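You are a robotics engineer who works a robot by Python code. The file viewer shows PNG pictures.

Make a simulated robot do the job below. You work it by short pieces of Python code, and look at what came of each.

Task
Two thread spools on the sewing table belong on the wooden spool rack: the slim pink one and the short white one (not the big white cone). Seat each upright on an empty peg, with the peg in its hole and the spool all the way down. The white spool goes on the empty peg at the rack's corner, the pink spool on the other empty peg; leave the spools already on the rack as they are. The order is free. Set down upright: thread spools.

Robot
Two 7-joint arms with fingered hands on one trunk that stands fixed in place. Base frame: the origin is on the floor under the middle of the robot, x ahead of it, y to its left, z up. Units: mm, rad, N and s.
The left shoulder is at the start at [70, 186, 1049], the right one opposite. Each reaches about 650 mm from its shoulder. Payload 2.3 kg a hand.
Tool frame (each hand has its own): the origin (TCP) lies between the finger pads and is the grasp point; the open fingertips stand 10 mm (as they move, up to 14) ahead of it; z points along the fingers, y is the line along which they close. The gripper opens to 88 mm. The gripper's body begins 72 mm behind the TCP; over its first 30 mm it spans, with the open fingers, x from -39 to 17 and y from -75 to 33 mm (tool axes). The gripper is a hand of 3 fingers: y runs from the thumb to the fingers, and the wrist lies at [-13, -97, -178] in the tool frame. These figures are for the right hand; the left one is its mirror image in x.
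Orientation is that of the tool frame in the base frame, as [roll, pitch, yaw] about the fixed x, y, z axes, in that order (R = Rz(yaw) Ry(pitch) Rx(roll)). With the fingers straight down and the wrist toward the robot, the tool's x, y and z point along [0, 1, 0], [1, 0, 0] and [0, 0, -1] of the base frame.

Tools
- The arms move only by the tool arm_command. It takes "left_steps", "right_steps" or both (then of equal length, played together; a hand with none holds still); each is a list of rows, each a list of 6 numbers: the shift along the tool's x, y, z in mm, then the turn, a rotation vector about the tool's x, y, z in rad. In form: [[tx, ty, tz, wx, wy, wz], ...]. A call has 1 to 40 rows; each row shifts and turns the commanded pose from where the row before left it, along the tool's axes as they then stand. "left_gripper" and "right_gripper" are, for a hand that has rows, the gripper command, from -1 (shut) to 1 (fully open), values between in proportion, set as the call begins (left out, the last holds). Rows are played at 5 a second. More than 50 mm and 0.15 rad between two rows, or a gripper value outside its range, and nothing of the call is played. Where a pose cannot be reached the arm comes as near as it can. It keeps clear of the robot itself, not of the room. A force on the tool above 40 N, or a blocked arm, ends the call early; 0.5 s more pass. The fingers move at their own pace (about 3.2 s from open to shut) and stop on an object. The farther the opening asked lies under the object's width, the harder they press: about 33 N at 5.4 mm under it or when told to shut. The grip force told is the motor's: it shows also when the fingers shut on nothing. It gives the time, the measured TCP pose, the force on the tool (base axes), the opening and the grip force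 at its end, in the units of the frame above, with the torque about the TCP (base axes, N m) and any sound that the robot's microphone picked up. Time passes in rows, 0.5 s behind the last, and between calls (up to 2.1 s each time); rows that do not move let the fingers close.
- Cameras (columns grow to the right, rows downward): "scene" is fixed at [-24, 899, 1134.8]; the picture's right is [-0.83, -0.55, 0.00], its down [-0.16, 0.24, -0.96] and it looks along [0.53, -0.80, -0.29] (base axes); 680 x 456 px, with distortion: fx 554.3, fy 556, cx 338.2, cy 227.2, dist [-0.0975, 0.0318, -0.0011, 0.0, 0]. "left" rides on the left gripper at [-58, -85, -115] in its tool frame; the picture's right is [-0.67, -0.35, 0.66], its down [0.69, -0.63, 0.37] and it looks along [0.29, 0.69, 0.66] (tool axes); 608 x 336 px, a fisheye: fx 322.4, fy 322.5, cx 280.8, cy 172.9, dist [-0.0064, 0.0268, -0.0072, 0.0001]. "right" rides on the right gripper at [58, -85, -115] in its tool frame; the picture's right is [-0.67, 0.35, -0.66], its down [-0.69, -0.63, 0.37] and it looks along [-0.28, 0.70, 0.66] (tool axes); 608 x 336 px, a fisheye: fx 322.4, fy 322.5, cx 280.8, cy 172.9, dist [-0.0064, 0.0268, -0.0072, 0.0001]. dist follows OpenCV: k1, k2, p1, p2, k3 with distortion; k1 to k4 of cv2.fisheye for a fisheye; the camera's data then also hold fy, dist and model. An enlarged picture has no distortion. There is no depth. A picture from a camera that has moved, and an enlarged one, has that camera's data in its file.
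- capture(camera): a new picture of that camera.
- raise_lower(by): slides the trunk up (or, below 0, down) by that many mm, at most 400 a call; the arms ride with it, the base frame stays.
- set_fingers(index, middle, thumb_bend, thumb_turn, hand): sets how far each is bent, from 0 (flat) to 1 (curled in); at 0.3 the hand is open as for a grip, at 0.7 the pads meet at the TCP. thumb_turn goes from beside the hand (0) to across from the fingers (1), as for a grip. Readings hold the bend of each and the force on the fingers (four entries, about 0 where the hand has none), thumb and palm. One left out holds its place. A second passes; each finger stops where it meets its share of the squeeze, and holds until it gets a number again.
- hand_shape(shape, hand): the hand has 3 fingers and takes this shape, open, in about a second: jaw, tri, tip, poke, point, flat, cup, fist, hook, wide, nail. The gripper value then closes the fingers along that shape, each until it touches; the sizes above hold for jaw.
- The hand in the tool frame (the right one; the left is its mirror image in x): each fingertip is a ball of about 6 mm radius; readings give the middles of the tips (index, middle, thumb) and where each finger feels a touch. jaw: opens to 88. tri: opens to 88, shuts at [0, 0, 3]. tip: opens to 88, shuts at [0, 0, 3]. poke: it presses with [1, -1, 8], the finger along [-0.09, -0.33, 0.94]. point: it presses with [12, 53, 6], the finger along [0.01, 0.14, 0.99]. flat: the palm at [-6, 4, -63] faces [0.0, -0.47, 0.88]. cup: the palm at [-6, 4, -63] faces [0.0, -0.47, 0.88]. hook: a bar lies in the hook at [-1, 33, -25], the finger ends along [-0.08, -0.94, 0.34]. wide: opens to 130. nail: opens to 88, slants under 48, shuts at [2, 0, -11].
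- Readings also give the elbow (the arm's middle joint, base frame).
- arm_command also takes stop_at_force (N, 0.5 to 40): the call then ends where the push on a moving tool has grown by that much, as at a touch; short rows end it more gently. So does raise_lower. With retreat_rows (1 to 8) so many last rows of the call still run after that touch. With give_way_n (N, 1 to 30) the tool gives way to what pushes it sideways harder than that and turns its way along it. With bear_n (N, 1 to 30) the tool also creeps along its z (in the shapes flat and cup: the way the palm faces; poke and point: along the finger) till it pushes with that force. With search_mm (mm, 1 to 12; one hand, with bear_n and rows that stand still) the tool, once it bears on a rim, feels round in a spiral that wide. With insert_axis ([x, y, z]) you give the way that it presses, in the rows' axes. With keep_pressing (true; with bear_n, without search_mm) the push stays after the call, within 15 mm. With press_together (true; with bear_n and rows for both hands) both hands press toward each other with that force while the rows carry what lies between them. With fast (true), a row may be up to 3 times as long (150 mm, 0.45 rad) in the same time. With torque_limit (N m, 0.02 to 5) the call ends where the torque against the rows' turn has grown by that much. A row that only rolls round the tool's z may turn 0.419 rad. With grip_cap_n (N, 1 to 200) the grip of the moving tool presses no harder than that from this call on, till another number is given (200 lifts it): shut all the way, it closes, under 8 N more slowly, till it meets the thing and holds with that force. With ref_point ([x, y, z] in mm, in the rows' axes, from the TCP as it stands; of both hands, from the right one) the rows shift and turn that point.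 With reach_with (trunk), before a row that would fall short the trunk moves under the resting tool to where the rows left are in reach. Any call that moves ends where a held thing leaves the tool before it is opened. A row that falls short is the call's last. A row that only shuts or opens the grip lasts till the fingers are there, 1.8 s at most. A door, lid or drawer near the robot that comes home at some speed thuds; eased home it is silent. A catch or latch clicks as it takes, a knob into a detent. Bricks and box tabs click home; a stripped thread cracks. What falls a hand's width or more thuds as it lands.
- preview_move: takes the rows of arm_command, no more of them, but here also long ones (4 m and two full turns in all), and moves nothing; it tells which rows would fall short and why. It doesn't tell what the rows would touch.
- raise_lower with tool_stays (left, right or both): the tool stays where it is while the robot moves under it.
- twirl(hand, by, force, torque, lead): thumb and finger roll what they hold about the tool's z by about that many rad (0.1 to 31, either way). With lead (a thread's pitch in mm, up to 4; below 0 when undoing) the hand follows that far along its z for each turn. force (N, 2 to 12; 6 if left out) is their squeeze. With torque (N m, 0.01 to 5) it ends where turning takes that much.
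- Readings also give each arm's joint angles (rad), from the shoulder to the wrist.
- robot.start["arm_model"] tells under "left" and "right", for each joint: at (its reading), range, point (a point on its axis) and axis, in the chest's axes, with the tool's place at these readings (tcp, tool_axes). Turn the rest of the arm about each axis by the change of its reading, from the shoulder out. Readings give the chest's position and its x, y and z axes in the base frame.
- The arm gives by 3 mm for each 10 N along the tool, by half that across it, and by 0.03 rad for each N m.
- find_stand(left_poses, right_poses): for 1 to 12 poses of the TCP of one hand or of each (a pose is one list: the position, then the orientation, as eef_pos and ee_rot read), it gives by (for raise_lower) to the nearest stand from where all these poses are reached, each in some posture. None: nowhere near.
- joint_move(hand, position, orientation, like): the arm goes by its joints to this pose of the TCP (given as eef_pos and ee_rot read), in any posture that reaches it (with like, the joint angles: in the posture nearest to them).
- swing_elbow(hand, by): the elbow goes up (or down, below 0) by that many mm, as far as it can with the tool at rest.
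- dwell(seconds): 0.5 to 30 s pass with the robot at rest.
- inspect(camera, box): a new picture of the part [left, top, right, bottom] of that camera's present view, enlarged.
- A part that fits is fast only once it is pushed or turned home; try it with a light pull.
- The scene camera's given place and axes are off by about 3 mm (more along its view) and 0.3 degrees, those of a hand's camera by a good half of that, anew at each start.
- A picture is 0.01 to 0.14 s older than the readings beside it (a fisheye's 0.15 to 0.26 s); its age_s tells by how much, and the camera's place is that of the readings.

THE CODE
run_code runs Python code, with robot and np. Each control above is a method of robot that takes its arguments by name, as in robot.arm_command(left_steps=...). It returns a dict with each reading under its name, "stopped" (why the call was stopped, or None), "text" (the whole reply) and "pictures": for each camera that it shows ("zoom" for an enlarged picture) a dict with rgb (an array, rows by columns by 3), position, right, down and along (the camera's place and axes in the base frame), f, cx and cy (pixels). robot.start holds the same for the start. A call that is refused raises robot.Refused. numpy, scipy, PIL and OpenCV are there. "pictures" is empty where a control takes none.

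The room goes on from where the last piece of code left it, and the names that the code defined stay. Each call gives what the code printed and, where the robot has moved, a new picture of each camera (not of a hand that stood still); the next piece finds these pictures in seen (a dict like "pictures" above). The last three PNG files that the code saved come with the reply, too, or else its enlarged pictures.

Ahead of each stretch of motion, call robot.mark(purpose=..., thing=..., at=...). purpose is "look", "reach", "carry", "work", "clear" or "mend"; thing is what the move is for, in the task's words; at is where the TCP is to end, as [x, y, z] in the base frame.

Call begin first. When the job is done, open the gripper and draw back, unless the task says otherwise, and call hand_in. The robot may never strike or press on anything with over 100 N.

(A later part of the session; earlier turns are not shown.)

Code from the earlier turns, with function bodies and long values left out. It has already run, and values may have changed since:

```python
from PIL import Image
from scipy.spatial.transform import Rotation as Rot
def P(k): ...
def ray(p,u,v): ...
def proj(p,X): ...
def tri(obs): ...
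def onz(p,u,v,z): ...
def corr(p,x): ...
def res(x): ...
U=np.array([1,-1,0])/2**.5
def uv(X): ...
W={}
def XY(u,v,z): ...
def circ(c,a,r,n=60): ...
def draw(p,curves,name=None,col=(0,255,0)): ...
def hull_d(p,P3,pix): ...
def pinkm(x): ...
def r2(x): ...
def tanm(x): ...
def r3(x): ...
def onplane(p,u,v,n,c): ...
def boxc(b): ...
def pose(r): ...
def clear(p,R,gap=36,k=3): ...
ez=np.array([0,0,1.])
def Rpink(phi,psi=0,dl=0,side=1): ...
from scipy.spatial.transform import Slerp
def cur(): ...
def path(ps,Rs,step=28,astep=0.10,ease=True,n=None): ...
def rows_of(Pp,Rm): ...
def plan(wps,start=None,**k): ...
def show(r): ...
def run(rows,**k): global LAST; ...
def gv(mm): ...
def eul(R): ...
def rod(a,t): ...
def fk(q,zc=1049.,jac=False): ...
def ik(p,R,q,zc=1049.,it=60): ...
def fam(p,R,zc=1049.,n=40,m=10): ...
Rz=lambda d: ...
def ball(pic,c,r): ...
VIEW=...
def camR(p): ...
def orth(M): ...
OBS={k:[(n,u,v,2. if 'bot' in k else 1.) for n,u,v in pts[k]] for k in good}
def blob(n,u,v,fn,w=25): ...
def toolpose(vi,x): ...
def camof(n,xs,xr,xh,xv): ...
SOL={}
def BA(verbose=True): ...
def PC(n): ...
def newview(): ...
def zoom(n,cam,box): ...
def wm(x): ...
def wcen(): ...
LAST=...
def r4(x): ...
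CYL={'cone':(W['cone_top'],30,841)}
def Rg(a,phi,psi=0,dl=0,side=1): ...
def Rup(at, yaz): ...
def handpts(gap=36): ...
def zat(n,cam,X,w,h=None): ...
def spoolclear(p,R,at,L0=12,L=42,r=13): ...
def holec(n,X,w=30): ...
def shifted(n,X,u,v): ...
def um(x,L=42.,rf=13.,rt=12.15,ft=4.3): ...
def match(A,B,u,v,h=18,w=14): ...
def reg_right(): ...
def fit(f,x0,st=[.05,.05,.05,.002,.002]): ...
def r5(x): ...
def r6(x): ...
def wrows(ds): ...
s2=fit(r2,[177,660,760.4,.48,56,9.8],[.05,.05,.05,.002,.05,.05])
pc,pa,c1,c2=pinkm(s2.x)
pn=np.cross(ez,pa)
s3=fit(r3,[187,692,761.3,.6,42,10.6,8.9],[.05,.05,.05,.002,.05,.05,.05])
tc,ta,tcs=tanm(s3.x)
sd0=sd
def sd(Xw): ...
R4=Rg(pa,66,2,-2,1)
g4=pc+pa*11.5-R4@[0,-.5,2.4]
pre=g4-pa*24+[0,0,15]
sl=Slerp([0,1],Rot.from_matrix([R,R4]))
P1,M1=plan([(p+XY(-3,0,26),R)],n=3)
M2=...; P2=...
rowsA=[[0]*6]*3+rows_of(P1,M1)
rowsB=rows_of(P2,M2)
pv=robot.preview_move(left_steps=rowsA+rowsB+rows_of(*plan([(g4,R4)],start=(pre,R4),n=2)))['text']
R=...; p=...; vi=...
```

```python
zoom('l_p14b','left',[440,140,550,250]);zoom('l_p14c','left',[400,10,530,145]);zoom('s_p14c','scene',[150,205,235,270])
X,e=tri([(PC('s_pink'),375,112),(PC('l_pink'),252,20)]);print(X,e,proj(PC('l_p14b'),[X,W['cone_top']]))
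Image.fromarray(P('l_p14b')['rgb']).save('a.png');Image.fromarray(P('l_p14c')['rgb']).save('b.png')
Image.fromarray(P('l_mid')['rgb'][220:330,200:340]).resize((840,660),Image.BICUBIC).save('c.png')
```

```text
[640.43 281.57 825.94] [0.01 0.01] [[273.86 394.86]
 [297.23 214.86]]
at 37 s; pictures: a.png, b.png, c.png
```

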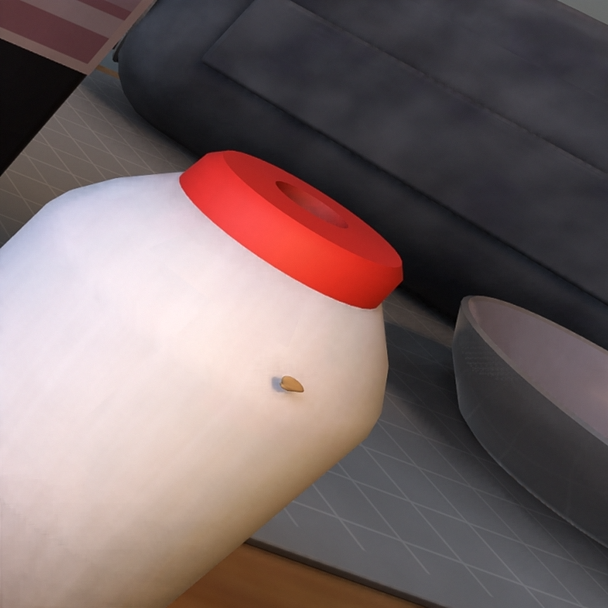

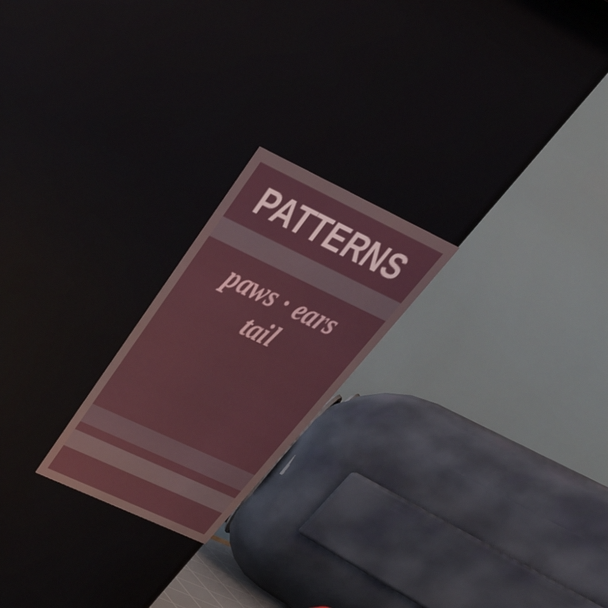

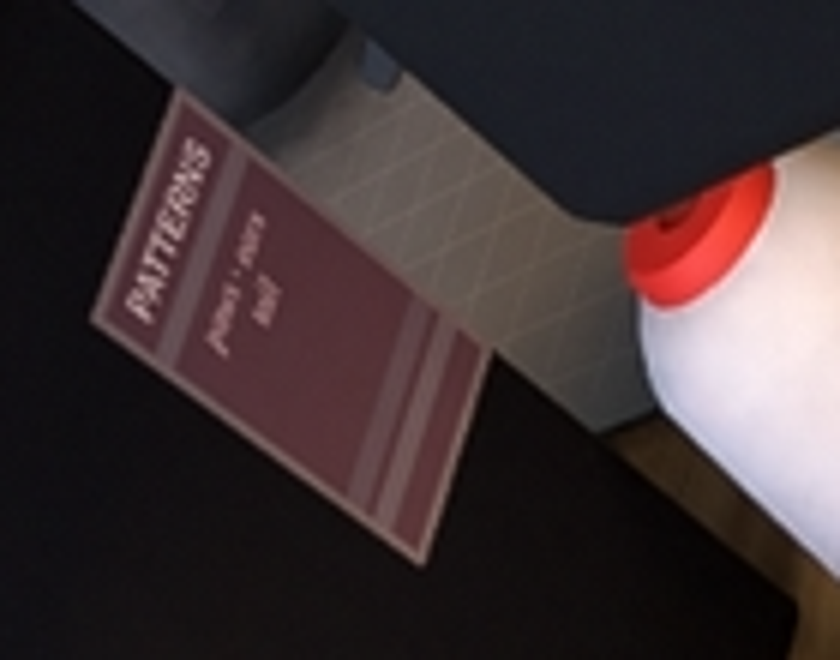

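```python
lm=lambda a,b:('l_mid',200+(a+.5)/6-.5,220+(b+.5)/6-.5,.5)
OBS['lab1']=[lm(89,319),('l_p14c',260,146.5,1.5)]
OBS['lab2']=[lm(425,569),('l_p14c',35.5,472,1.5),('s_pink',141,148,3)]
OBS['blem']=[('s_pink',375,112,1),('l_pink',252,20,1),('l_p14b',291,384,2)]
OBS['cone_top']=[('s_pink',308,73,1),('l_p14b',311,203.5,2)]
OBS['kink']=[('s_pink2',536,223,2),('l_p14',571,541,2)]
OBS['tend']=[('s_pink2',489,255,3),('l_p14',505,474,2)]
OBS.pop('tend')
OBS['pink_end']+=[('l_p14',227,321,1.5)]
for k in (10,11,12): VIEW.pop(k,None)
BA(False);print(vi,SOL['xv'][vi]*[1,1,1,1e3,1e3,1e3],SOL['xh'],W['pink_end'],W['kink'],W['white_top'],W['pegB_top'])
for k in ['lab1','lab2','blem','cone_top','kink','pink_end']: print(k,[(n,(proj(PC(n),W[k])[0]-[u,v]).round(1)) for n,u,v,_ in OBS[k]])
def r7(x):
    c,a,c1,c2=pinkm(x);pic=PC('l_p14')
    r=list(proj(pic,c)[0]-[227,321])+hull_d(pic,c1,[(188,310),(197,264),(222,246)])+hull_d(pic,c2,[(575,295),(552,241),(520,223),(560,342)])
    r+=hull_d(pic,np.vstack([circ(c+a*5,a,x[6],120),circ(c+a*51,a,x[6],120)]),[(290,248),(400,238),(470,232),(345,374),(420,364),(490,355)])
    return r2(x)+[v/1.5 for v in r]
s7=fit(r7,[*s2.x,9],[.05,.05,.05,.002,.05,.05,.05]);print(s7.x,s7.cost)
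pc,pa,c1,c2=pinkm(s7.x);pn=np.cross(ez,pa);print(pc,pa)
s3=fit(r3,s3.x,[.05,.05,.05,.002,.05,.05,.05]);tc,ta,tcs=tanm(s3.x)
p,R=toolpose(vi,SOL['xv'][vi]);PF=np.stack([pa,pn,ez],1)
print('tips in pink frame',(p+np.array(LAST['left_fingertips'])@R.T-pc)@PF,'tan',(tc-pc)@PF)
pic=PC('l_p14');draw(pic,[c1,c2,circ(pc,pa,3.1),tcs[0]]+[ball(pic,p+R@LAST['left_fingertips'][i],6) for i in (0,2)],'a.png')
```

```text
13 [ 0.08  0.19 -1.69  1.89 -0.56  0.42] [ 0.87  1.84  1.95  0.   -0.    0.  ] [592.39 341.01 760.79] [622.53 295.49 753.15] [394.46 396.18 792.88] [349.39 189.3  798.76]
lab1 [('l_mid', array([-0.1,  0.2])), ('l_p14c', array([0.3, 0.1]))]
lab2 [('l_mid', array([0.1, 0. ])), ('l_p14c', array([ 0. , -0.1])), ('s_pink', array([-0.3, -0. ]))]
blem [('s_pink', array([ 0. , -0.4])), ('l_pink', array([-0. , -0.1])), ('l_p14b', array([-0.5,  0.3]))]
cone_top [('s_pink', array([0., 0.])), ('l_p14b', array([ 0., -0.]))]
kink [('s_pink2', array([1. , 1.1])), ('l_p14', array([ 0.6, -0.9]))]
pink_end [('s_pink', array([-0.2, -0.1])), ('l_pink', array([-0.2, -0.2])), ('l_p14', array([-0.4,  0.4]))]
[177.64 659.99 760.65   0.48  56.3    9.77   8.84] 11.141961800865086
[592.3  341.07 760.65] [ 0.95 -0.3   0.  ]
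tips in pink frame [[-11.31  21.41  13.41]
 [-53.16   0.06  27.02]
 [-13.8  -21.01  14.78]] tan [23.54 23.81  0.98]
at 37 s; pictures: a.png
```

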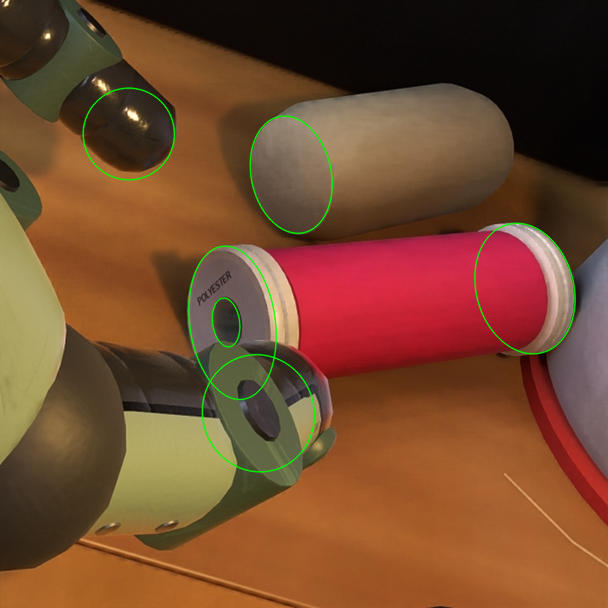

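```python
R4=Rz(1.3)@R;g4=pc+pa*11.3-R4@[0,-.5,2.5]
Pp,Rm=plan([(g4-pa*8+[0,0,2],R4),(g4,R4)],start=(p,R),n=7)
print([clear(a,b,30,3) for a,b in zip(Pp[-3:],Rm[-3:])])
run(rows_of(Pp,Rm),stop_at_force=3)
vi0=vi;vi=newview();SOL['xv'][vi]=SOL['xv'][vi0]
p,R=toolpose(vi,SOL['xv'][vi])
zat('l_p15','left',pc+pa*25,140);zat('l_p15b','left',W['blem'],110);zat('l_p15c','left',(W['lab1']+W['lab2'])/2,130)
for n in ['l_p15','l_p15b','l_p15c']:
    pic=PC(n);draw(pic,[c1,c2,circ(pc,pa,3.1),tcs[0]],n+'.png')
print(proj(PC('l_p15'),[pc,W['kink']]),proj(PC('l_p15b'),[W['blem'],W['cone_top']]),proj(PC('l_p15c'),[W['lab1'],W['lab2']]))
```

```text
[[(5, 'table', 'index'), (13, 'tan', 'index'), (18, 'bed', 'thumb')], [(4, 'table', 'index'), (9, 'tan', 'index'), (16, 'bed', 'cuff')], [(3, 'table', 'index'), (6, 'tan', 'index'), (14, 'bed', 'cuff')]]
stopped: None t 39.5
   left_eef_pos [601.1, 338.3, 762.8]
   left_ee_rot [-3.046, 1.152, 2.915]
   left_force [0.1, 0.9, -0.1]
   left_wrist_torque [0.01, 0.0, -0.02]
   left_finger_gap 31.8
   left_grip_force 0.1
   left_bend [0.57, 0.93, 0.55, 1.0]
   left_finger forces [0.0, 0.0, 0.0, 0.1, 0.0, 0.0]
   left_fingertips [[0.8, 20.1, 3.1], [6.0, -3.0, -39.7], [1.5, -22.4, 2.1]]
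   left_joint angles [1.365, 0.494, 0.497, 0.855, -0.086, 0.653, 0.969]
   left_elbow [267.1, 285.2, 988.2]
   chest position [5.0, 1.7, 1050.3]
[[118.84 288.24]
 [518.86 549.45]] [[264.16 280.05]
 [289.22  87.  ]] [[434.29 -36.21]
 [143.28 420.84]]
at 40 s; pictures: scene, left, l_p15.png, l_p15b.png, l_p15c.png
```

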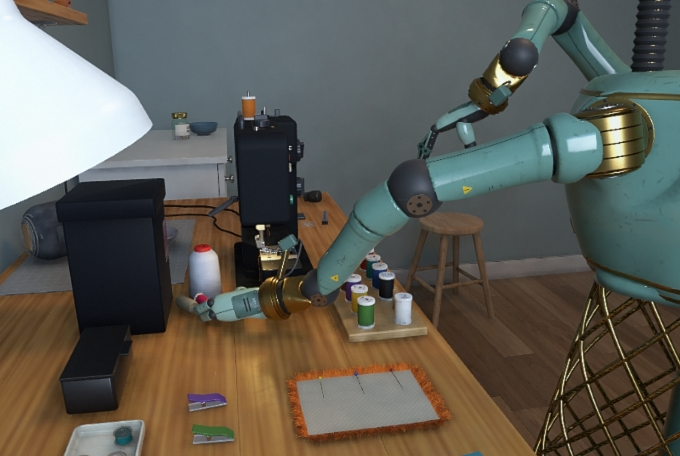

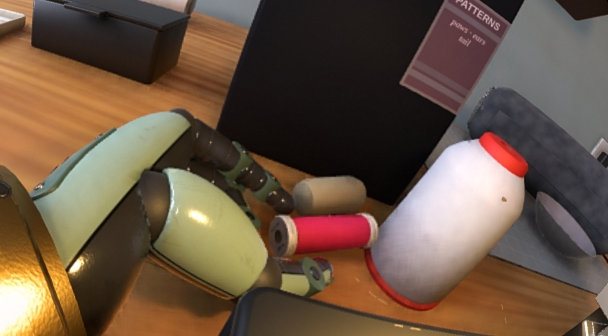

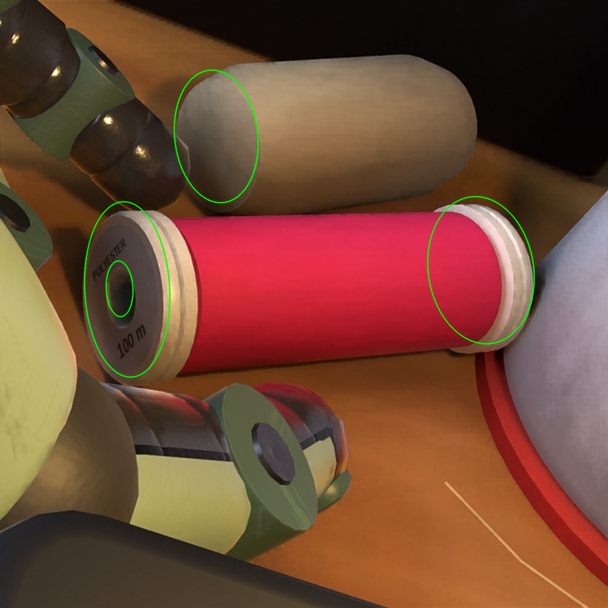

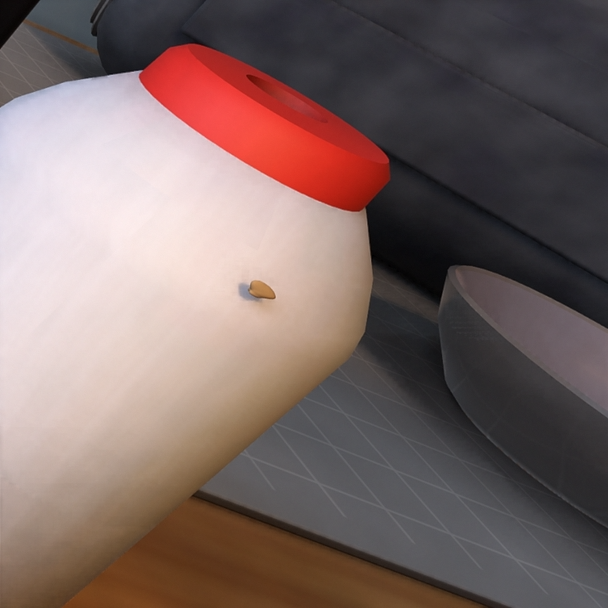

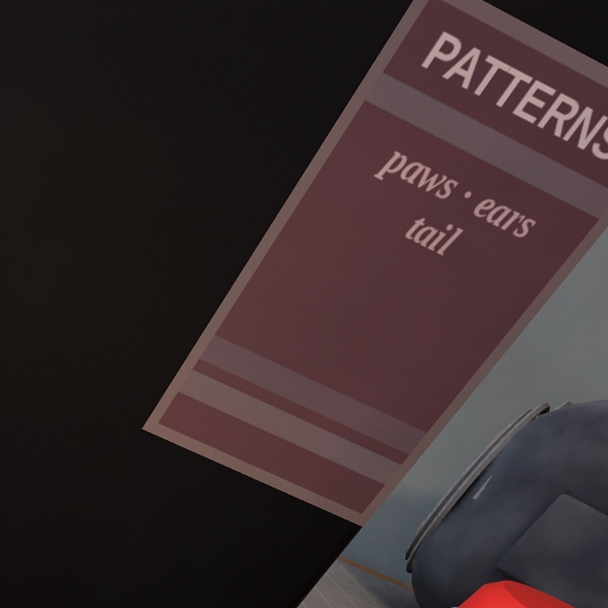

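```python
OBS['lab2']+=[('l_p15c',142,429.5,1.5)];OBS['blem']+=[('l_p15b',261.5,290,2)];OBS['cone_top']+=[('l_p15b',287,97.5,2)];OBS['kink']+=[('l_p15',521,561,2)];OBS['pink_end']+=[('l_p15',120,298,1.5)]
BA(False);print(vi,SOL['xv'][vi]*[1,1,1,1e3,1e3,1e3],W['pink_end'])
s7=fit(r7,s7.x,[.05,.05,.05,.002,.05,.05,.05]);pc,pa,c1,c2=pinkm(s7.x);pn=np.cross(ez,pa);PF=np.stack([pa,pn,ez],1);print(pc,pa)
p,R=toolpose(vi,SOL['xv'][vi])
print('closed tips in pink frame',(p+np.array([[0,14.3,3],[0,-15,2.3]])@R.T-pc)@PF)
```

```text
14 [ 0.05  0.68 -0.47  2.19 -0.6   0.08] [592.4  340.86 760.86]
[592.37 340.9  760.67] [ 0.95 -0.3   0.  ]
closed tips in pink frame [[ 11.84  15.    -0.08]
 [ 10.9  -14.26   1.28]]
at 40 s; pictures: none, as the robot has not moved
```

```python
run([[0]*6],left_gripper=gv(11),grip_cap_n=6)
vi0=vi;vi=newview();SOL['xv'][vi]=SOL['xv'][vi0]
zat('l_p16','left',pc+pa*25,140)
```

```text
stopped: None t 41.0
   left_eef_pos [601.0, 338.5, 763.0]
   left_ee_rot [-3.046, 1.152, 2.915]
   left_force [-0.7, -0.2, 0.9]
   left_wrist_torque [0.02, 0.0, 0.03]
   left_finger_gap 18.6
   left_grip_force 3.0
   left_bend [0.62, 0.96, 0.61, 1.0]
   left_finger forces [2.3, 0.1, 0.0, 0.0, 1.9, 0.0]
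   left_fingertips [[0.2, 14.5, 3.8], [6.4, -2.9, -43.8], [-0.2, -14.6, 1.7]]
   left_joint angles [1.365, 0.494, 0.497, 0.855, -0.084, 0.653, 0.967]
   left_elbow [267.1, 285.2, 988.2]
   chest position [4.9, 1.8, 1050.3]
   left_mean force [-0.25, 0.17, 0.07]
   left_touch [[1.5, 9.3, 4.1], None, [1.1, -9.4, 1.6]]
   right_mean force [0.07, 0.0, 0.12]
at 41 s; pictures: scene, left, 124_zoom.png
```

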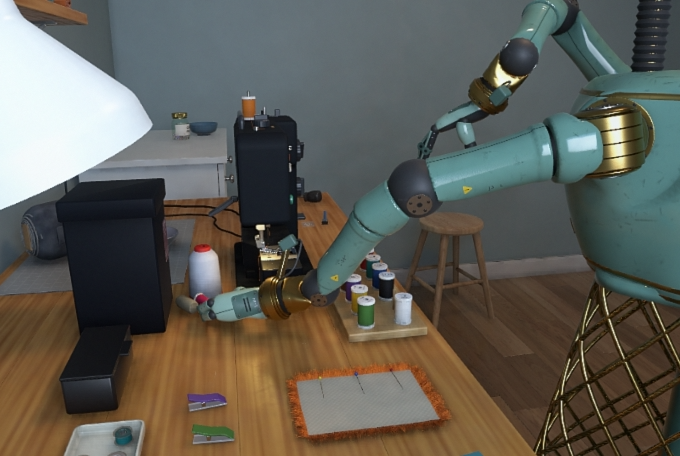

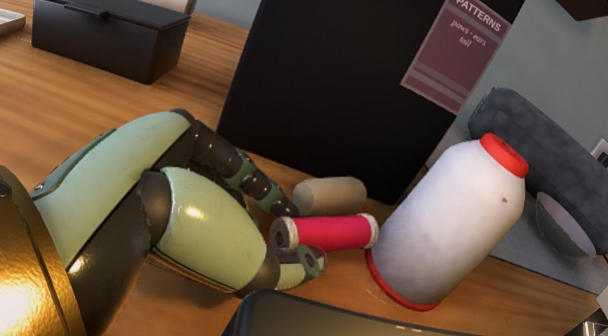

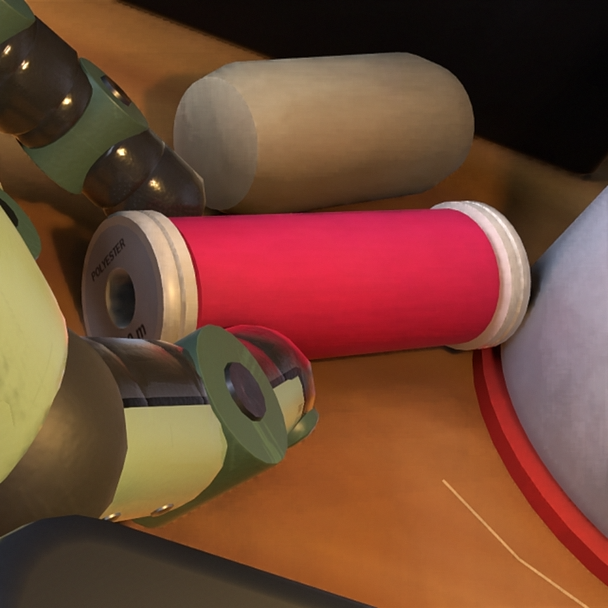

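```python
p,R=toolpose(vi,SOL['xv'][vi]);at=pa@R;top_t=(pc-p)@R;bt=top_t+at*56.3;print(at,top_t,bt)
pB=W['pegB_top'];YZ=-77
R5=Rup(at,YZ);hov=pB+[0,0,12]-R5@bt
y0=np.degrees(np.arctan2(R[1,1],R[0,1]));sl=Slerp([0,1],Rot.from_matrix([R,Rup(at,y0)]))
def Ro(a,b): return Rz((YZ-y0)*b)@sl(a).as_matrix()
wps=[(p-pa*7+[0,0,7],R),(p-pa*20-U*16+[0,0,30],R),(XY(100,625,822),Ro(.15,.14)),(XY(72,580,848),Ro(.45,.38)),(XY(72,520,868),Ro(.75,.62)),(XY(92,445,873),Ro(.95,.85)),(hov+XY(-3,10,9),Ro(1,.98)),(hov,R5)]
Pp,Rm=plan(wps,start=(p,R),step=20,astep=.125)
for i,(a,b) in enumerate(zip(Pp,Rm)): print(i,uv(a).round(),clear(a,b,19,2),spoolclear(a,b,at,11.4,56.3,10),(a+b@[13,-97,-178]).round())
rows=rows_of(Pp,Rm);pv=robot.preview_move(left_steps=rows+rows_of(*plan([(hov-[0,0,46],R5)],start=(hov,R5),n=1)))['text'];print(np.linalg.norm(np.array(rows)[:,3:],axis=1).max(),pv)
print(clear(hov-[0,0,46],R5,30,4))
```

```text
[-0.41  0.01  0.91] [ 5.3  -0.97 -7.26] [-17.54  -0.38  44.2 ]
0 [185. 665. 763.] [(4, 'table', 'index'), (7, 'tan', 'index')] (-1, 'cone') [412. 301. 826.]
1 [180. 662. 769.] [(10, 'table', 'index'), (13, 'tan', 'index')] (4, 'tan') [406. 303. 832.]
2 [173. 660. 775.] [(17, 'table', 'index'), (19, 'tan', 'index')] (7, 'tan') [400. 306. 839.]
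3 [165. 659. 783.] [(24, 'table', 'index'), (26, 'bed', 'thumb')] (8, 'tan') [393. 311. 846.]
4 [155. 657. 790.] [(31, 'bed', 'thumb'), (32, 'table', 'index')] (11, 'tan') [385. 317. 854.]
5 [145. 653. 797.] [(36, 'bed', 'thumb'), (38, 'table', 'index')] (19, 'tan') [375. 328. 865.]
6 [134. 647. 804.] [(39, 'bed', 'thumb'), (45, 'table', 'index')] (31, 'tan') [364. 344. 879.]
7 [121. 640. 810.] [(44, 'bed', 'thumb'), (52, 'table', 'index')] (43, 'table') [353. 361. 893.]
8 [109. 632. 816.] [(48, 'bed', 'thumb'), (58, 'table', 'index')] (47, 'table') [343. 377. 908.]
9 [100. 625. 822.] [(53, 'bed', 'thumb'), (63, 'table', 'index')] (39, 'bed') [338. 391. 923.]
10 [ 94. 618. 827.] [(57, 'bed', 'thumb'), (68, 'table', 'index')] (32, 'bed') [334. 400. 935.]
11 [ 89. 612. 831.] [(62, 'bed', 'thumb'), (72, 'table', 'index')] (29, 'bed') [333. 407. 947.]
12 [ 84. 605. 835.] [(67, 'bed', 'thumb'), (76, 'table', 'index')] (29, 'bed') [333. 413. 959.]
13 [ 81. 599. 838.] [(71, 'bed', 'index'), (79, 'table', 'index')] (31, 'bed') [336. 417. 971.]
14 [ 77. 593. 842.] [(70, 'bed', 'index'), (83, 'table', 'index')] (36, 'bed') [339. 420. 983.]
15 [ 74. 586. 845.] [(70, 'bed', 'index'), (86, 'table', 'index')] (41, 'bed') [343. 420. 995.]
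16 [ 71. 579. 849.] [(71, 'bed', 'index'), (89, 'table', 'index')] (47, 'bed') [ 347.  419. 1007.]
17 [ 69. 571. 852.] [(72, 'bed', 'index'), (93, 'head', 'index')] (52, 'bed') [ 345.  413. 1014.]
18 [ 68. 562. 856.] [(72, 'bed', 'index'), (89, 'head', 'index')] (56, 'bed') [ 343.  406. 1022.]
19 [ 69. 553. 860.] [(72, 'bed', 'index'), (86, 'head', 'index')] (59, 'bed') [ 342.  397. 1029.]
20 [ 69. 544. 863.] [(71, 'bed', 'index'), (82, 'head', 'index')] (62, 'bed') [ 340.  386. 1036.]
21 [ 70. 534. 866.] [(70, 'bed', 'index'), (78, 'head', 'index')] (61, 'a0') [ 337.  374. 1042.]
22 [ 72. 523. 868.] [(69, 'bed', 'index'), (74, 'head', 'index')] (52, 'a0') [ 334.  361. 1047.]
23 [ 73. 513. 869.] [(68, 'bed', 'index'), (72, 'head', 'index')] (44, 'a0') [ 328.  352. 1048.]
24 [ 75. 501. 870.] [(68, 'bed', 'index'), (71, 'a0', 'thumb')] (36, 'a0') [ 320.  344. 1048.]
25 [ 79. 490. 871.] [(66, 'a0', 'thumb'), (70, 'bed', 'index')] (29, 'a0') [ 312.  335. 1048.]
26 [ 82. 478. 872.] [(62, 'a0', 'thumb'), (64, 'a1', 'index')] (24, 'a0') [ 305.  325. 1048.]
27 [ 86. 466. 873.] [(60, 'a0', 'thumb'), (60, 'a1', 'index')] (21, 'a0') [ 298.  316. 1047.]
28 [ 90. 453. 873.] [(58, 'a0', 'thumb'), (58, 'a1', 'index')] (20, 'a0') [ 291.  306. 1047.]
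29 [ 93. 441. 873.] [(57, 'a1', 'index'), (58, 'a0', 'thumb')] (19, 'a0') [ 285.  298. 1046.]
30 [ 97. 428. 872.] [(57, 'a1', 'index'), (58, 'a0', 'thumb')] (18, 'a1') [ 280.  292. 1044.]
31 [102. 415. 871.] [(58, 'a0', 'thumb'), (58, 'a1', 'index')] (18, 'a1') [ 276.  285. 1042.]
32 [106. 403. 870.] [(59, 'a0', 'thumb'), (59, 'a1', 'thumb')] (20, 'a1') [ 272.  279. 1040.]
33 [109. 393. 868.] [(57, 'b0', 'thumb'), (57, 'b2', 'index')] (23, 'b1') [ 269.  274. 1037.]
34 [111. 385. 865.] [(53, 'b0', 'thumb'), (53, 'b2', 'index')] (19, 'b1') [ 268.  270. 1034.]
35 [113. 379. 858.] [(46, 'b2', 'index'), (47, 'b0', 'thumb')] (13, 'b1') [ 268.  267. 1027.]
0.12270378983644731 every row is in reach
left fingertips at the last pose, as now bent (base frame): [[352.0, 173.0, 808.0], [336.0, 186.0, 854.0], [345.0, 201.0, 809.0]]
[(8, 'b0', 'thumb'), (10, 'b2', 'index'), (15, 'b1', 'thumb'), (31, 'a1', 'thumb')]
at 41 s; pictures: scene
```

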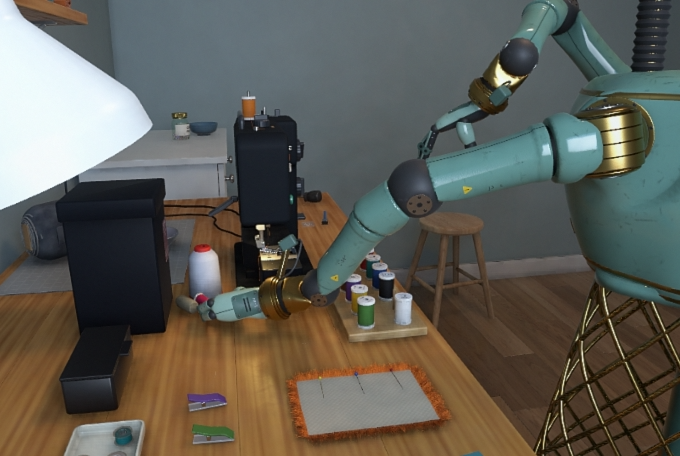

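```python
robot.mark(purpose='carry',thing='slim pink spool',at=[float(a) for a in hov-[0,0,46]])
h=list(np.array(rows[0])*.4),list(np.array(rows[0])*.6)
run([list(map(float,h[0])),list(map(float,h[1]))]+rows[1:4])
vi0=vi;vi=newview();SOL['xv'][vi]=SOL['xv'][vi0]
p,R=toolpose(vi,SOL['xv'][vi]);zat('l_p17','left',p+R@(top_t+at*25),140);zat('s_p17','scene',p+R@(top_t+at*25),90,60)
for n in ('l_p17','s_p17'): draw(PC(n),[circ(p+R@(top_t+at*t),R@at,r) for t,r in ((0,3.1),(.7,9.77),(55.6,9.77))],n+'.png')
```

```text
stopped: None t 43.2
   left_eef_pos [573.0, 354.8, 790.1]
   left_ee_rot [-3.046, 1.152, 2.915]
   left_force [-0.7, 0.1, 0.2]
   left_wrist_torque [-0.02, 0.01, 0.0]
   left_finger_gap 17.2
   left_grip_force 6.2
   left_bend [0.64, 1.0, 0.62, 1.0]
   left_finger forces [4.4, 0.1, 0.1, 0.1, 4.6, 0.0]
   left_fingertips [[0.2, 12.8, 3.5], [7.1, -1.1, -48.1], [0.0, -13.8, 1.6]]
   left_joint angles [1.567, 0.661, 0.44, 1.215, -0.147, 0.78, 0.93]
   left_elbow [256.0, 321.5, 1028.0]
   chest position [4.9, 2.0, 1050.3]
   left_touch [[0.7, 9.4, 2.9], None, [1.5, -9.9, 2.1]]
at 43 s; pictures: scene, left, l_p17.png, s_p17.png
```

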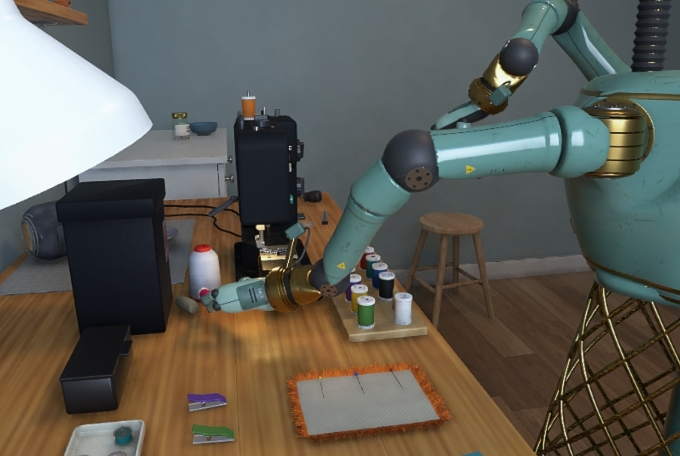

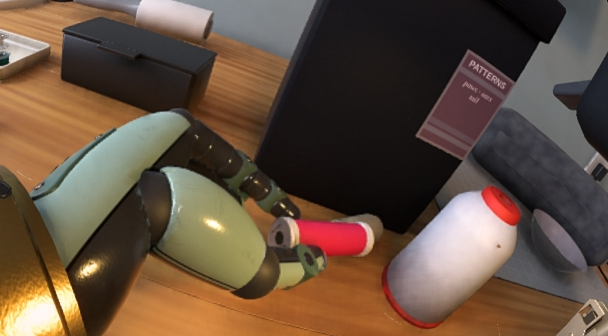

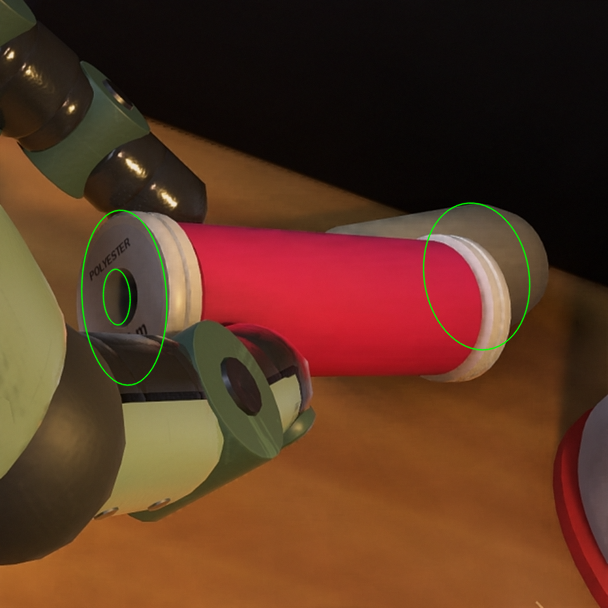

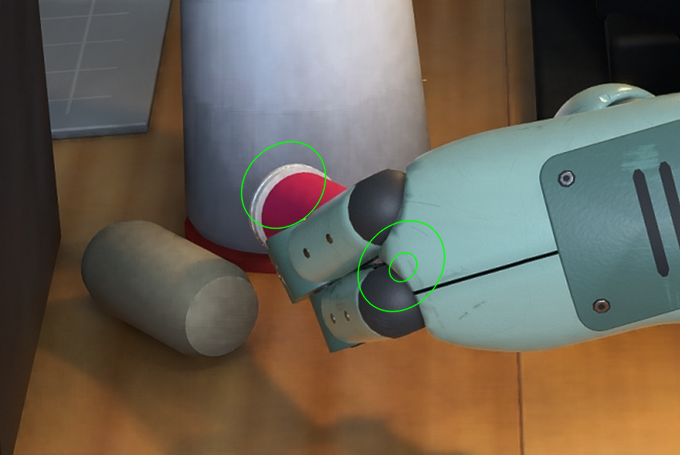

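```python
run(rows[4:]);print(hov,eul(R5))
vi=newview();SOL['xv'][vi]=SOL['xv'][2]
c0=pB+[0,0,25];xr2=reg_right()
zat('l_p18','left',c0,170);zat('s_p18','scene',c0,100,76);zat('r_p18','right',c0,80)
cl,cs_,cr=PC('l_p18'),PC('s_p18'),corr(PC('r_p18'),xr2)
for n,c in (('a',cl),('b',cs_),('c',cr)): Image.fromarray(c['rgb']).save(n+'.png');print(c['f'],proj(c,[pB,W['pegB_bot'],pB+[0,0,12],pB+[0,0,68.3],W['yellow'],W['purple']]))
```

```text
stopped: None t 49.9
   left_eef_pos [347.2, 186.2, 857.7]
   left_ee_rot [-3.126, -0.416, 0.222]
   left_force [-0.3, -0.4, 0.1]
   left_wrist_torque [0.0, 0.0, 0.02]
   left_finger_gap 17.6
   left_grip_force 6.3
   left_bend [0.64, 1.0, 0.62, 1.0]
   left_finger forces [4.9, 0.1, 0.1, 0.0, 5.0, 0.0]
   left_fingertips [[0.2, 12.8, 3.5], [6.6, -2.5, -50.1], [0.0, -13.8, 1.6]]
   left_joint angles [2.334, 1.419, 0.648, 2.368, -1.693, -0.642, -0.541]
   left_elbow [119.3, 409.9, 1067.9]
   chest position [3.5, 3.2, 1049.7]
   left_touch [[0.4, 9.1, 2.6], None, [0.9, -10.3, 2.0]]
[347.75 187.96 858.33] [-3.130171912748625, -0.41756524928648187, 0.2222611117705744]
right cam 7 0.5679462120496701 [ 0.13 -0.41 -0.19 -0.17  1.22 -0.24]
990.5 [[374.06 278.31]
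 [495.92 268.63]
 [325.15 282.07]
 [ 41.21 303.86]
 [301.38 583.94]
 [158.86 468.44]]
3309.1 [[335.96 318.56]
 [332.76 438.18]
 [337.14 275.61]
 [342.83  69.47]
 [126.   307.03]
 [ 88.35 244.33]]
1463.3 [[325.04 383.65]
 [300.74 457.68]
 [334.89 354.23]
 [391.62 184.89]
 [331.5   71.79]
 [616.49 122.5 ]]
at 50 s; pictures: scene, left, a.png, b.png, c.png
```

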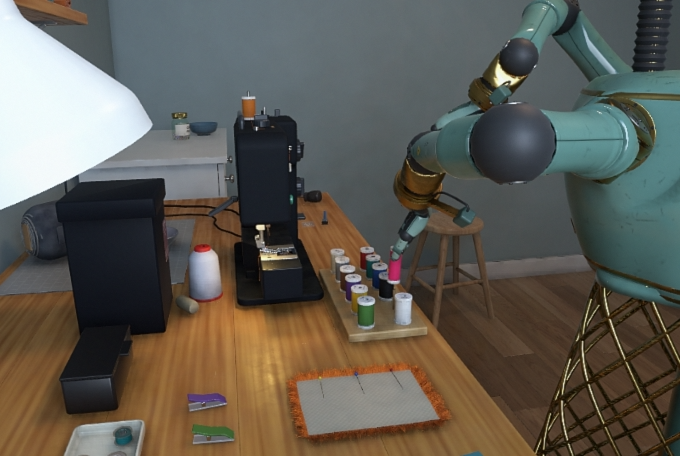

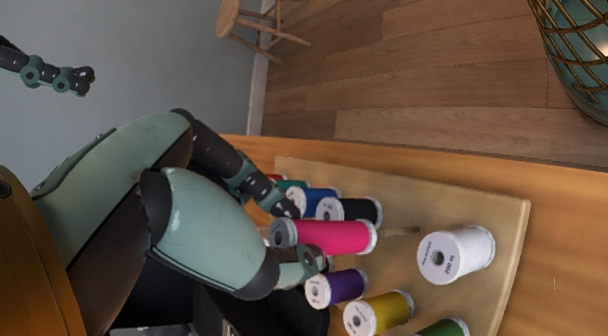

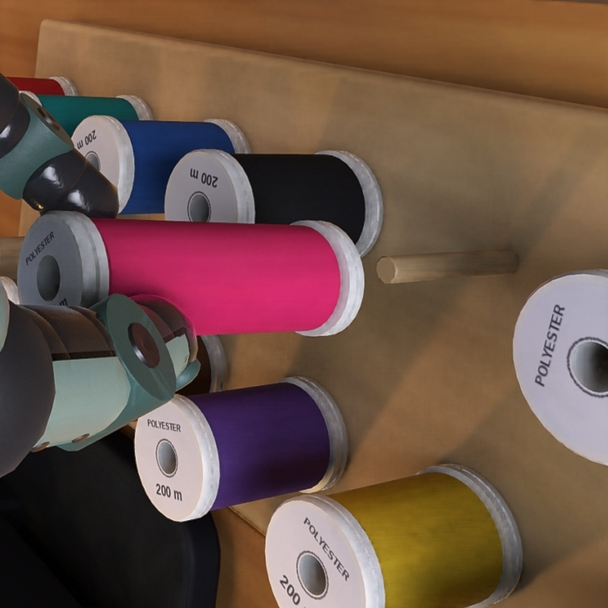

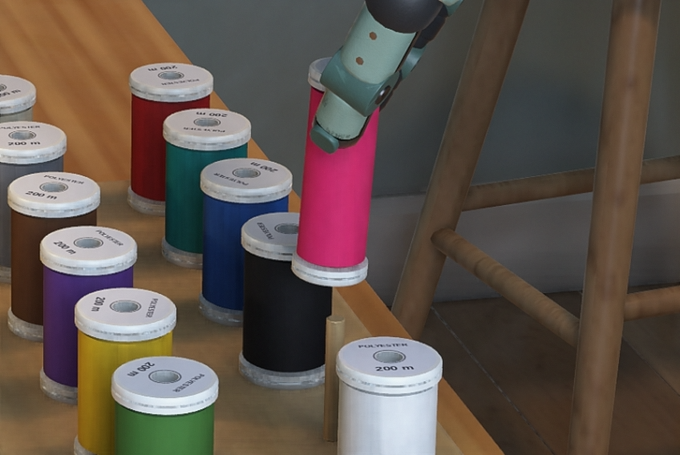

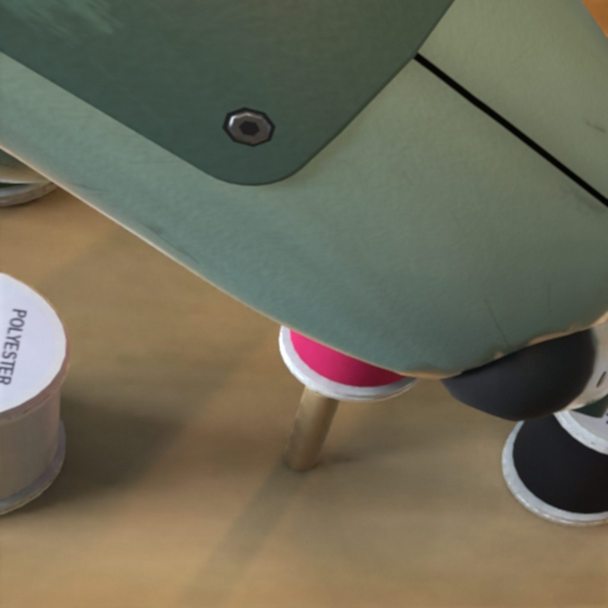

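```python
OBS['pegB_top']+=[('l_p18',386,270,1)];OBS['pegB_bot']+=[('l_p18',510,261,3)];OBS['yellow']+=[('l_p18',312,574,1)];OBS['purple']+=[('l_p18',166,458,1)];OBS['black']+=[('l_p18',200,207,1)]
for k in (15,16): VIEW.pop(k,None)
BA(False);print(vi,SOL['xv'][vi]*[1,1,1,1e3,1e3,1e3]);pB=W['pegB_top']
xr2=reg_right()
cl,cs_,cr=shifted('l_p18',pB,386,270),shifted('s_p18',pB,335.5,318.5),corr(PC('r_p18'),xr2)
def pm(x): return um(x,56.3,9.77,8.84,4.0)
def r8(x):
    b,a,fb,th,ft=pm(x);r=list(proj(cl,b+a*56.3)[0]-[48,277])
    r+=hull_d(cl,fb,[(365,280),(357,250),(340,228),(320,220),(355,318),(332,335)])+hull_d(cl,th,[(130,219.5),(280,224),(210,335),(290,331)])
    r+=hull_d(cs_,fb,[(291.5,265),(368,268),(333,287),(305,281),(356,284)])+hull_d(cs_,th,[(308,120),(297,250),(378.5,120),(365.5,255)])
    r+=hull_d(cr,fb,[(279,338),(288,368),(312,391),(360,402),(395,396),(412,385)])
    return r
s8=fit(r8,[*(pB+[0,0,12]),0.01,0.01]);b,a,fb,th,ft=pm(s8.x);print(s8.cost,s8.fun,'\nbottom-peg',uv(b-pB),'axis',uv(a),np.degrees(np.arccos(a[2])))
p,R=toolpose(vi,SOL['xv'][vi]);print('in tool: bottom',(b-p)@R,'axis',-a@R,'top',(b+56.3*a-p)@R)
for n,c in (('a',cl),('b',cs_),('c',cr)): draw(c,[fb[:90],ft[90:]],n+'.png')
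```

```text
17 [ 1.07 -0.86  0.73 -2.23  1.1   6.25]
right cam 7 0.4879078647022314 [ 0.16 -0.38 -0.22 -0.24  1.2  -0.3 ]
l_p18 shift [-0.46  0.73]
s_p18 shift [-0.3   0.11]
22.129797551948688 [ 1.57  0.44  1.37  2.4   1.61 -0.08  0.79 -0.87  0.7  -0.03 -1.21 -0.52  0.48 -1.23 -2.86 -2.14 -2.11  0.88  1.08 -1.65 -1.16  0.23  0.11 -1.5  -0.18 -0.67
  0.01] 
bottom-peg [ 2.66  1.44 12.23] axis [-0.02 -0.06  1.  ] 3.3126797963310173
in tool: bottom [-14.93  -1.65  45.21] axis [-0.35 -0.    0.94] top [ 4.83 -1.51 -7.51]
at 50 s; pictures: a.png, b.png, c.png
```

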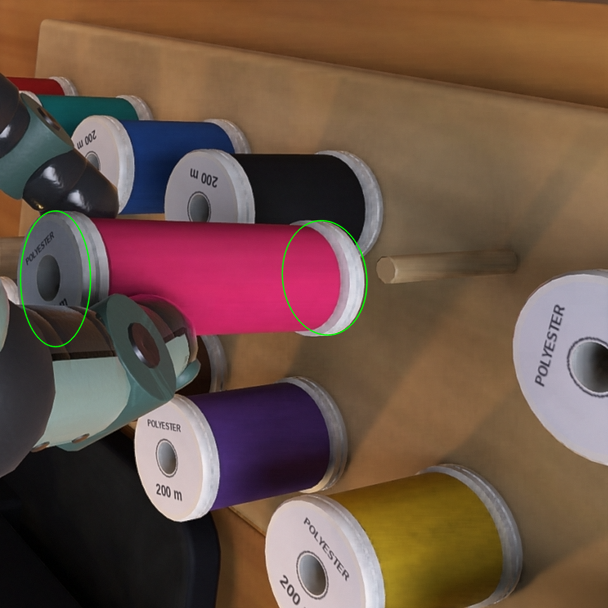

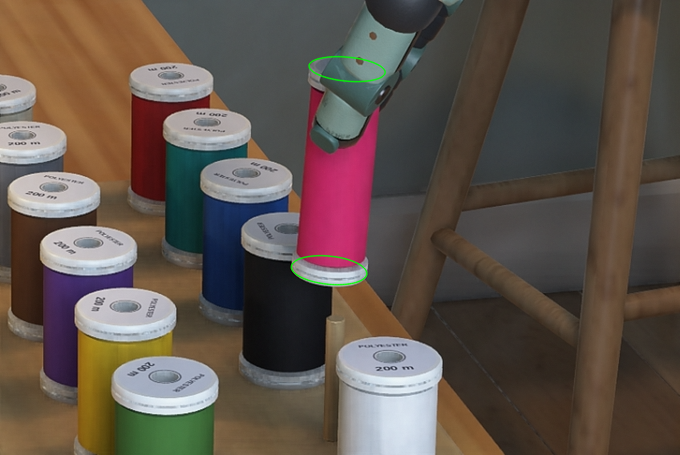

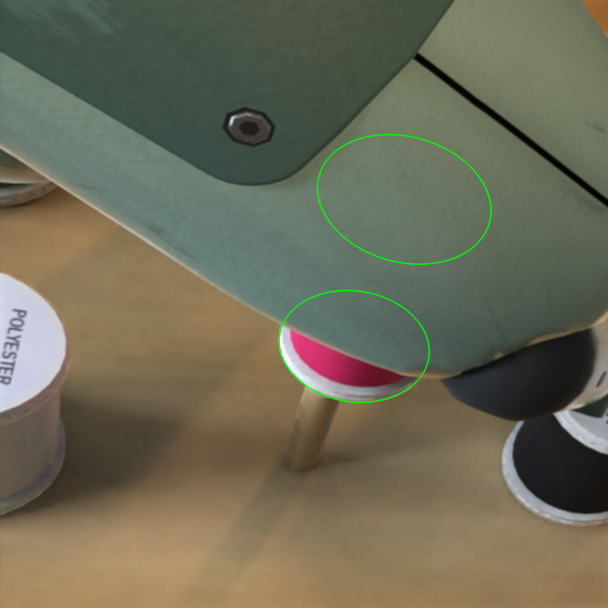

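```python
bt=(b-p)@R;at=-a@R
R6=Rup(at,YZ);p6=pB+[0,0,3]-R6@bt
rows=rows_of(*plan([(p6,R6)],start=(p,R),n=3))
run(rows)
vi0=vi;vi=newview();SOL['xv'][vi]=SOL['xv'][vi0]
xr2=reg_right()
zat('l_p19','left',pB+[0,0,15],160);zat('s_p19','scene',pB+[0,0,12],84,64);zat('r_p19','right',pB,64)
cl,cs_,cr=PC('l_p19'),PC('s_p19'),corr(PC('r_p19'),xr2)
b,a,fb,th,ft=pm([*(pB+[0,0,3]),0,0])
for n,c in (('a',cl),('b',cs_),('c',cr)): draw(c,[fb[:90],ft[90:],circ(W['pegB_bot'],ez,2.45)],n+'.png');print(c['f'],proj(c,[b,b+56.3*a,W['pegB_bot']]))
```

```text
stopped: None t 51.3
   left_eef_pos [347.5, 187.5, 847.6]
   left_ee_rot [3.135, -0.37, 0.225]
   left_force [0.6, -0.3, -0.9]
   left_wrist_torque [0.01, 0.01, -0.01]
   left_finger_gap 17.6
   left_grip_force 5.8
   left_bend [0.64, 1.0, 0.62, 1.0]
   left_finger forces [4.9, 0.1, 0.0, 0.0, 5.0, 0.1]
   left_fingertips [[0.2, 12.8, 3.5], [6.6, -2.5, -50.1], [0.0, -13.8, 1.6]]
   left_joint angles [2.257, 1.419, 0.691, 2.314, -1.588, -0.625, -0.641]
   left_elbow [117.5, 409.4, 1065.0]
   chest position [3.7, 3.1, 1048.7]
   left_touch [[1.0, 8.8, 2.8], None, [0.9, -10.1, 2.0]]
right cam 8 0.35499744292147845 [-0.16 -0.14 -0.1  -0.65  1.   -0.41]
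1064.8 [[341.02 279.79]
 [ 39.94 281.97]
 [489.8  278.29]]
3927.9 [[342.89 266.13]
 [349.59  22.84]
 [339.01 421.3 ]]
1849.0 [[342.4  303.52]
 [410.74 100.95]
 [307.67 406.52]]
at 51 s; pictures: scene, left, a.png, b.png, c.png
```

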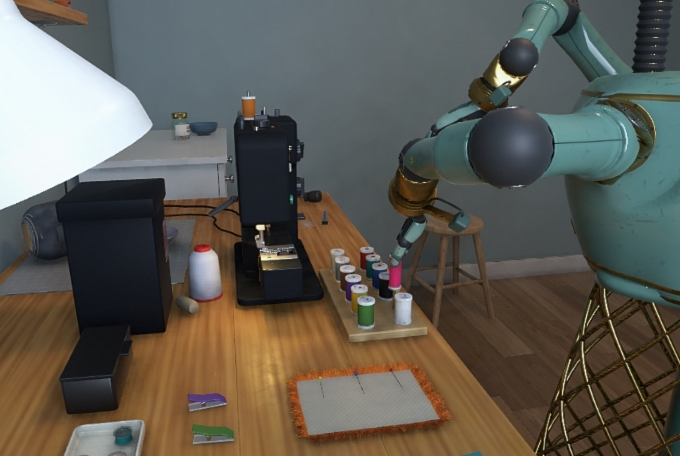

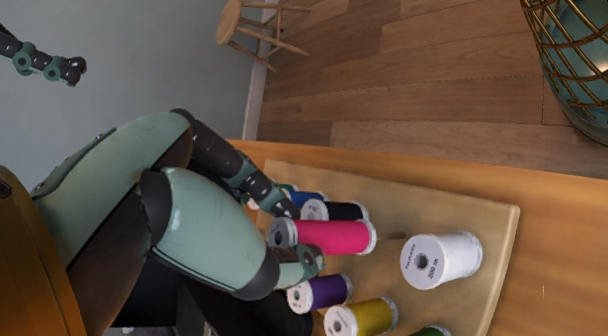

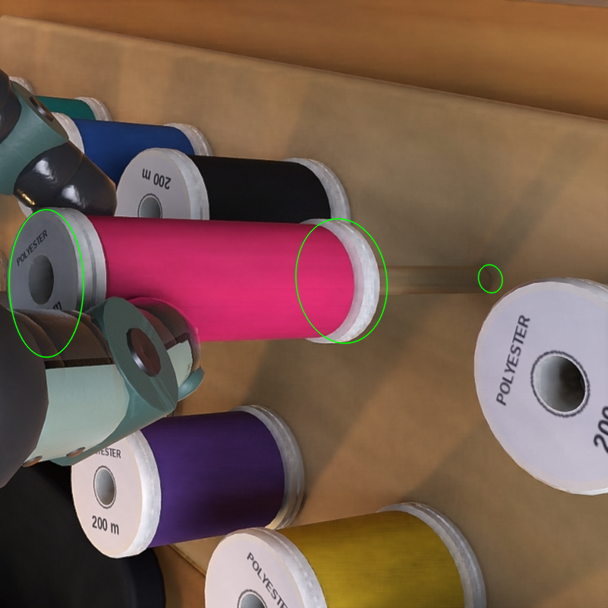

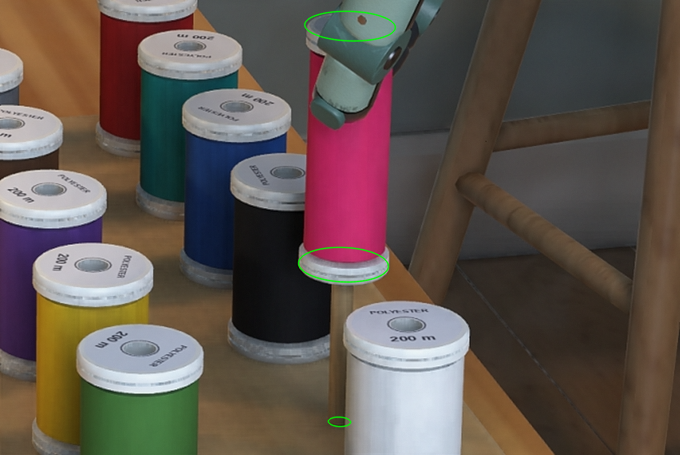

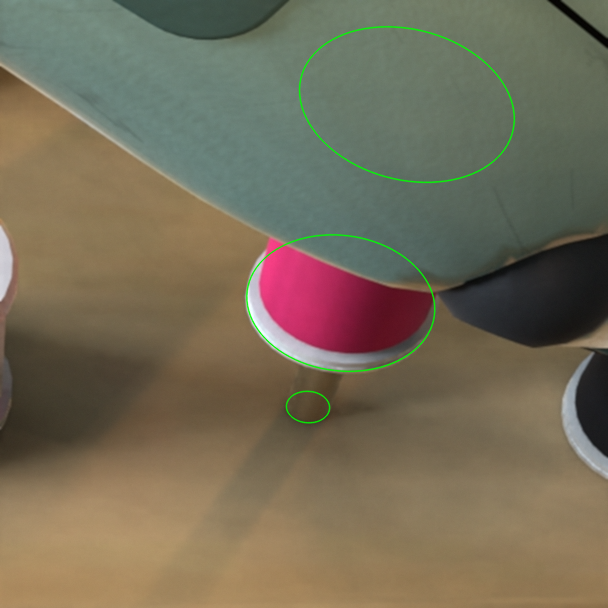

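```python
def pinkcen():
    im=robot.inspect(camera='left',box=[260,190,390,290])['pictures']['zoom']['rgb'].astype(int)
    m=(im[...,0]>90)&(im[...,1]<.42*im[...,0])&(im[...,2]>im[...,1]+8);yy,xx=np.nonzero(m);return np.array([np.median(xx),np.median(yy)])
a0=pinkcen()
run(wrows([[0,0,-1.5],[0,0,-1.5],[0,0,-1.5],[0,0,-2],[0,0,-2.5]]),stop_at_force=2)
a1=pinkcen();print(a0,a1)
if LAST['stopped'] is None and np.linalg.norm(a1-a0)<7:
    run(wrows([[0,0,-d] for d in (3,4,5,5,4,3,2,1.3,1)]),stop_at_force=2.5);print(pinkcen())
vi0=vi;vi=newview();SOL['xv'][vi]=SOL['xv'][vi0]
zat('l_p20','left',pB,160);zat('s_p20','scene',pB-[0,0,5],84,64);zat('r_p20','right',pB,80)
cl,cs_,cr=PC('l_p20'),PC('s_p20'),corr(PC('r_p20'),xr2)
b,a,fb,th,ft=pm([*W['pegB_bot'],0,0])
for n,c in (('a',cl),('b',cs_),('c',cr)): draw(c,[fb[:90],ft[90:]],n+'.png')
```

```text
stopped: None t 52.7
   left_eef_pos [347.2, 187.6, 838.4]
   left_ee_rot [3.135, -0.37, 0.225]
   left_force [0.1, -0.4, -0.2]
   left_wrist_torque [-0.03, -0.01, 0.0]
   left_finger_gap 17.6
   left_grip_force 5.5
   left_bend [0.64, 1.0, 0.62, 1.0]
   left_finger forces [4.9, 0.1, 0.0, 0.0, 4.9, 0.1]
   left_fingertips [[0.2, 12.8, 3.5], [6.6, -2.5, -50.1], [0.0, -13.8, 1.6]]
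   left_joint angles [2.225, 1.407, 0.668, 2.306, -1.627, -0.581, -0.632]
   left_elbow [121.1, 411.3, 1063.4]
   chest position [3.8, 3.1, 1048.7]
   left_touch [[1.5, 8.8, 3.4], None, [1.1, -10.0, 2.4]]
[336. 270.] [336. 270.]
stopped: stopped in row 9 (left hand): the force on the tool changed by as much as was asked; the commanded pose now lies on the row's line, as far along as the tool got t 55.5
   left_eef_pos [347.1, 188.3, 812.7]
   left_ee_rot [3.135, -0.37, 0.225]
   left_force [-0.2, -0.5, 1.4]
   left_wrist_torque [0.0, 0.02, 0.0]
   left_finger_gap 18.0
   left_grip_force 6.2
   left_bend [0.64, 1.0, 0.62, 1.0]
   left_finger forces [4.9, 0.0, 0.0, 0.1, 5.2, 0.0]
   left_fingertips [[0.2, 12.8, 3.5], [6.6, -2.5, -50.1], [0.0, -13.8, 1.6]]
   left_joint angles [2.128, 1.356, 0.621, 2.272, -1.747, -0.456, -0.579]
   left_elbow [135.6, 405.4, 1064.6]
   chest position [3.5, 3.1, 1048.7]
   left_touch [[0.8, 9.1, 2.6], None, [0.8, -9.9, 1.6]]
[304. 260.]
at 55 s; pictures: scene, left, a.png, b.png, c.png
```

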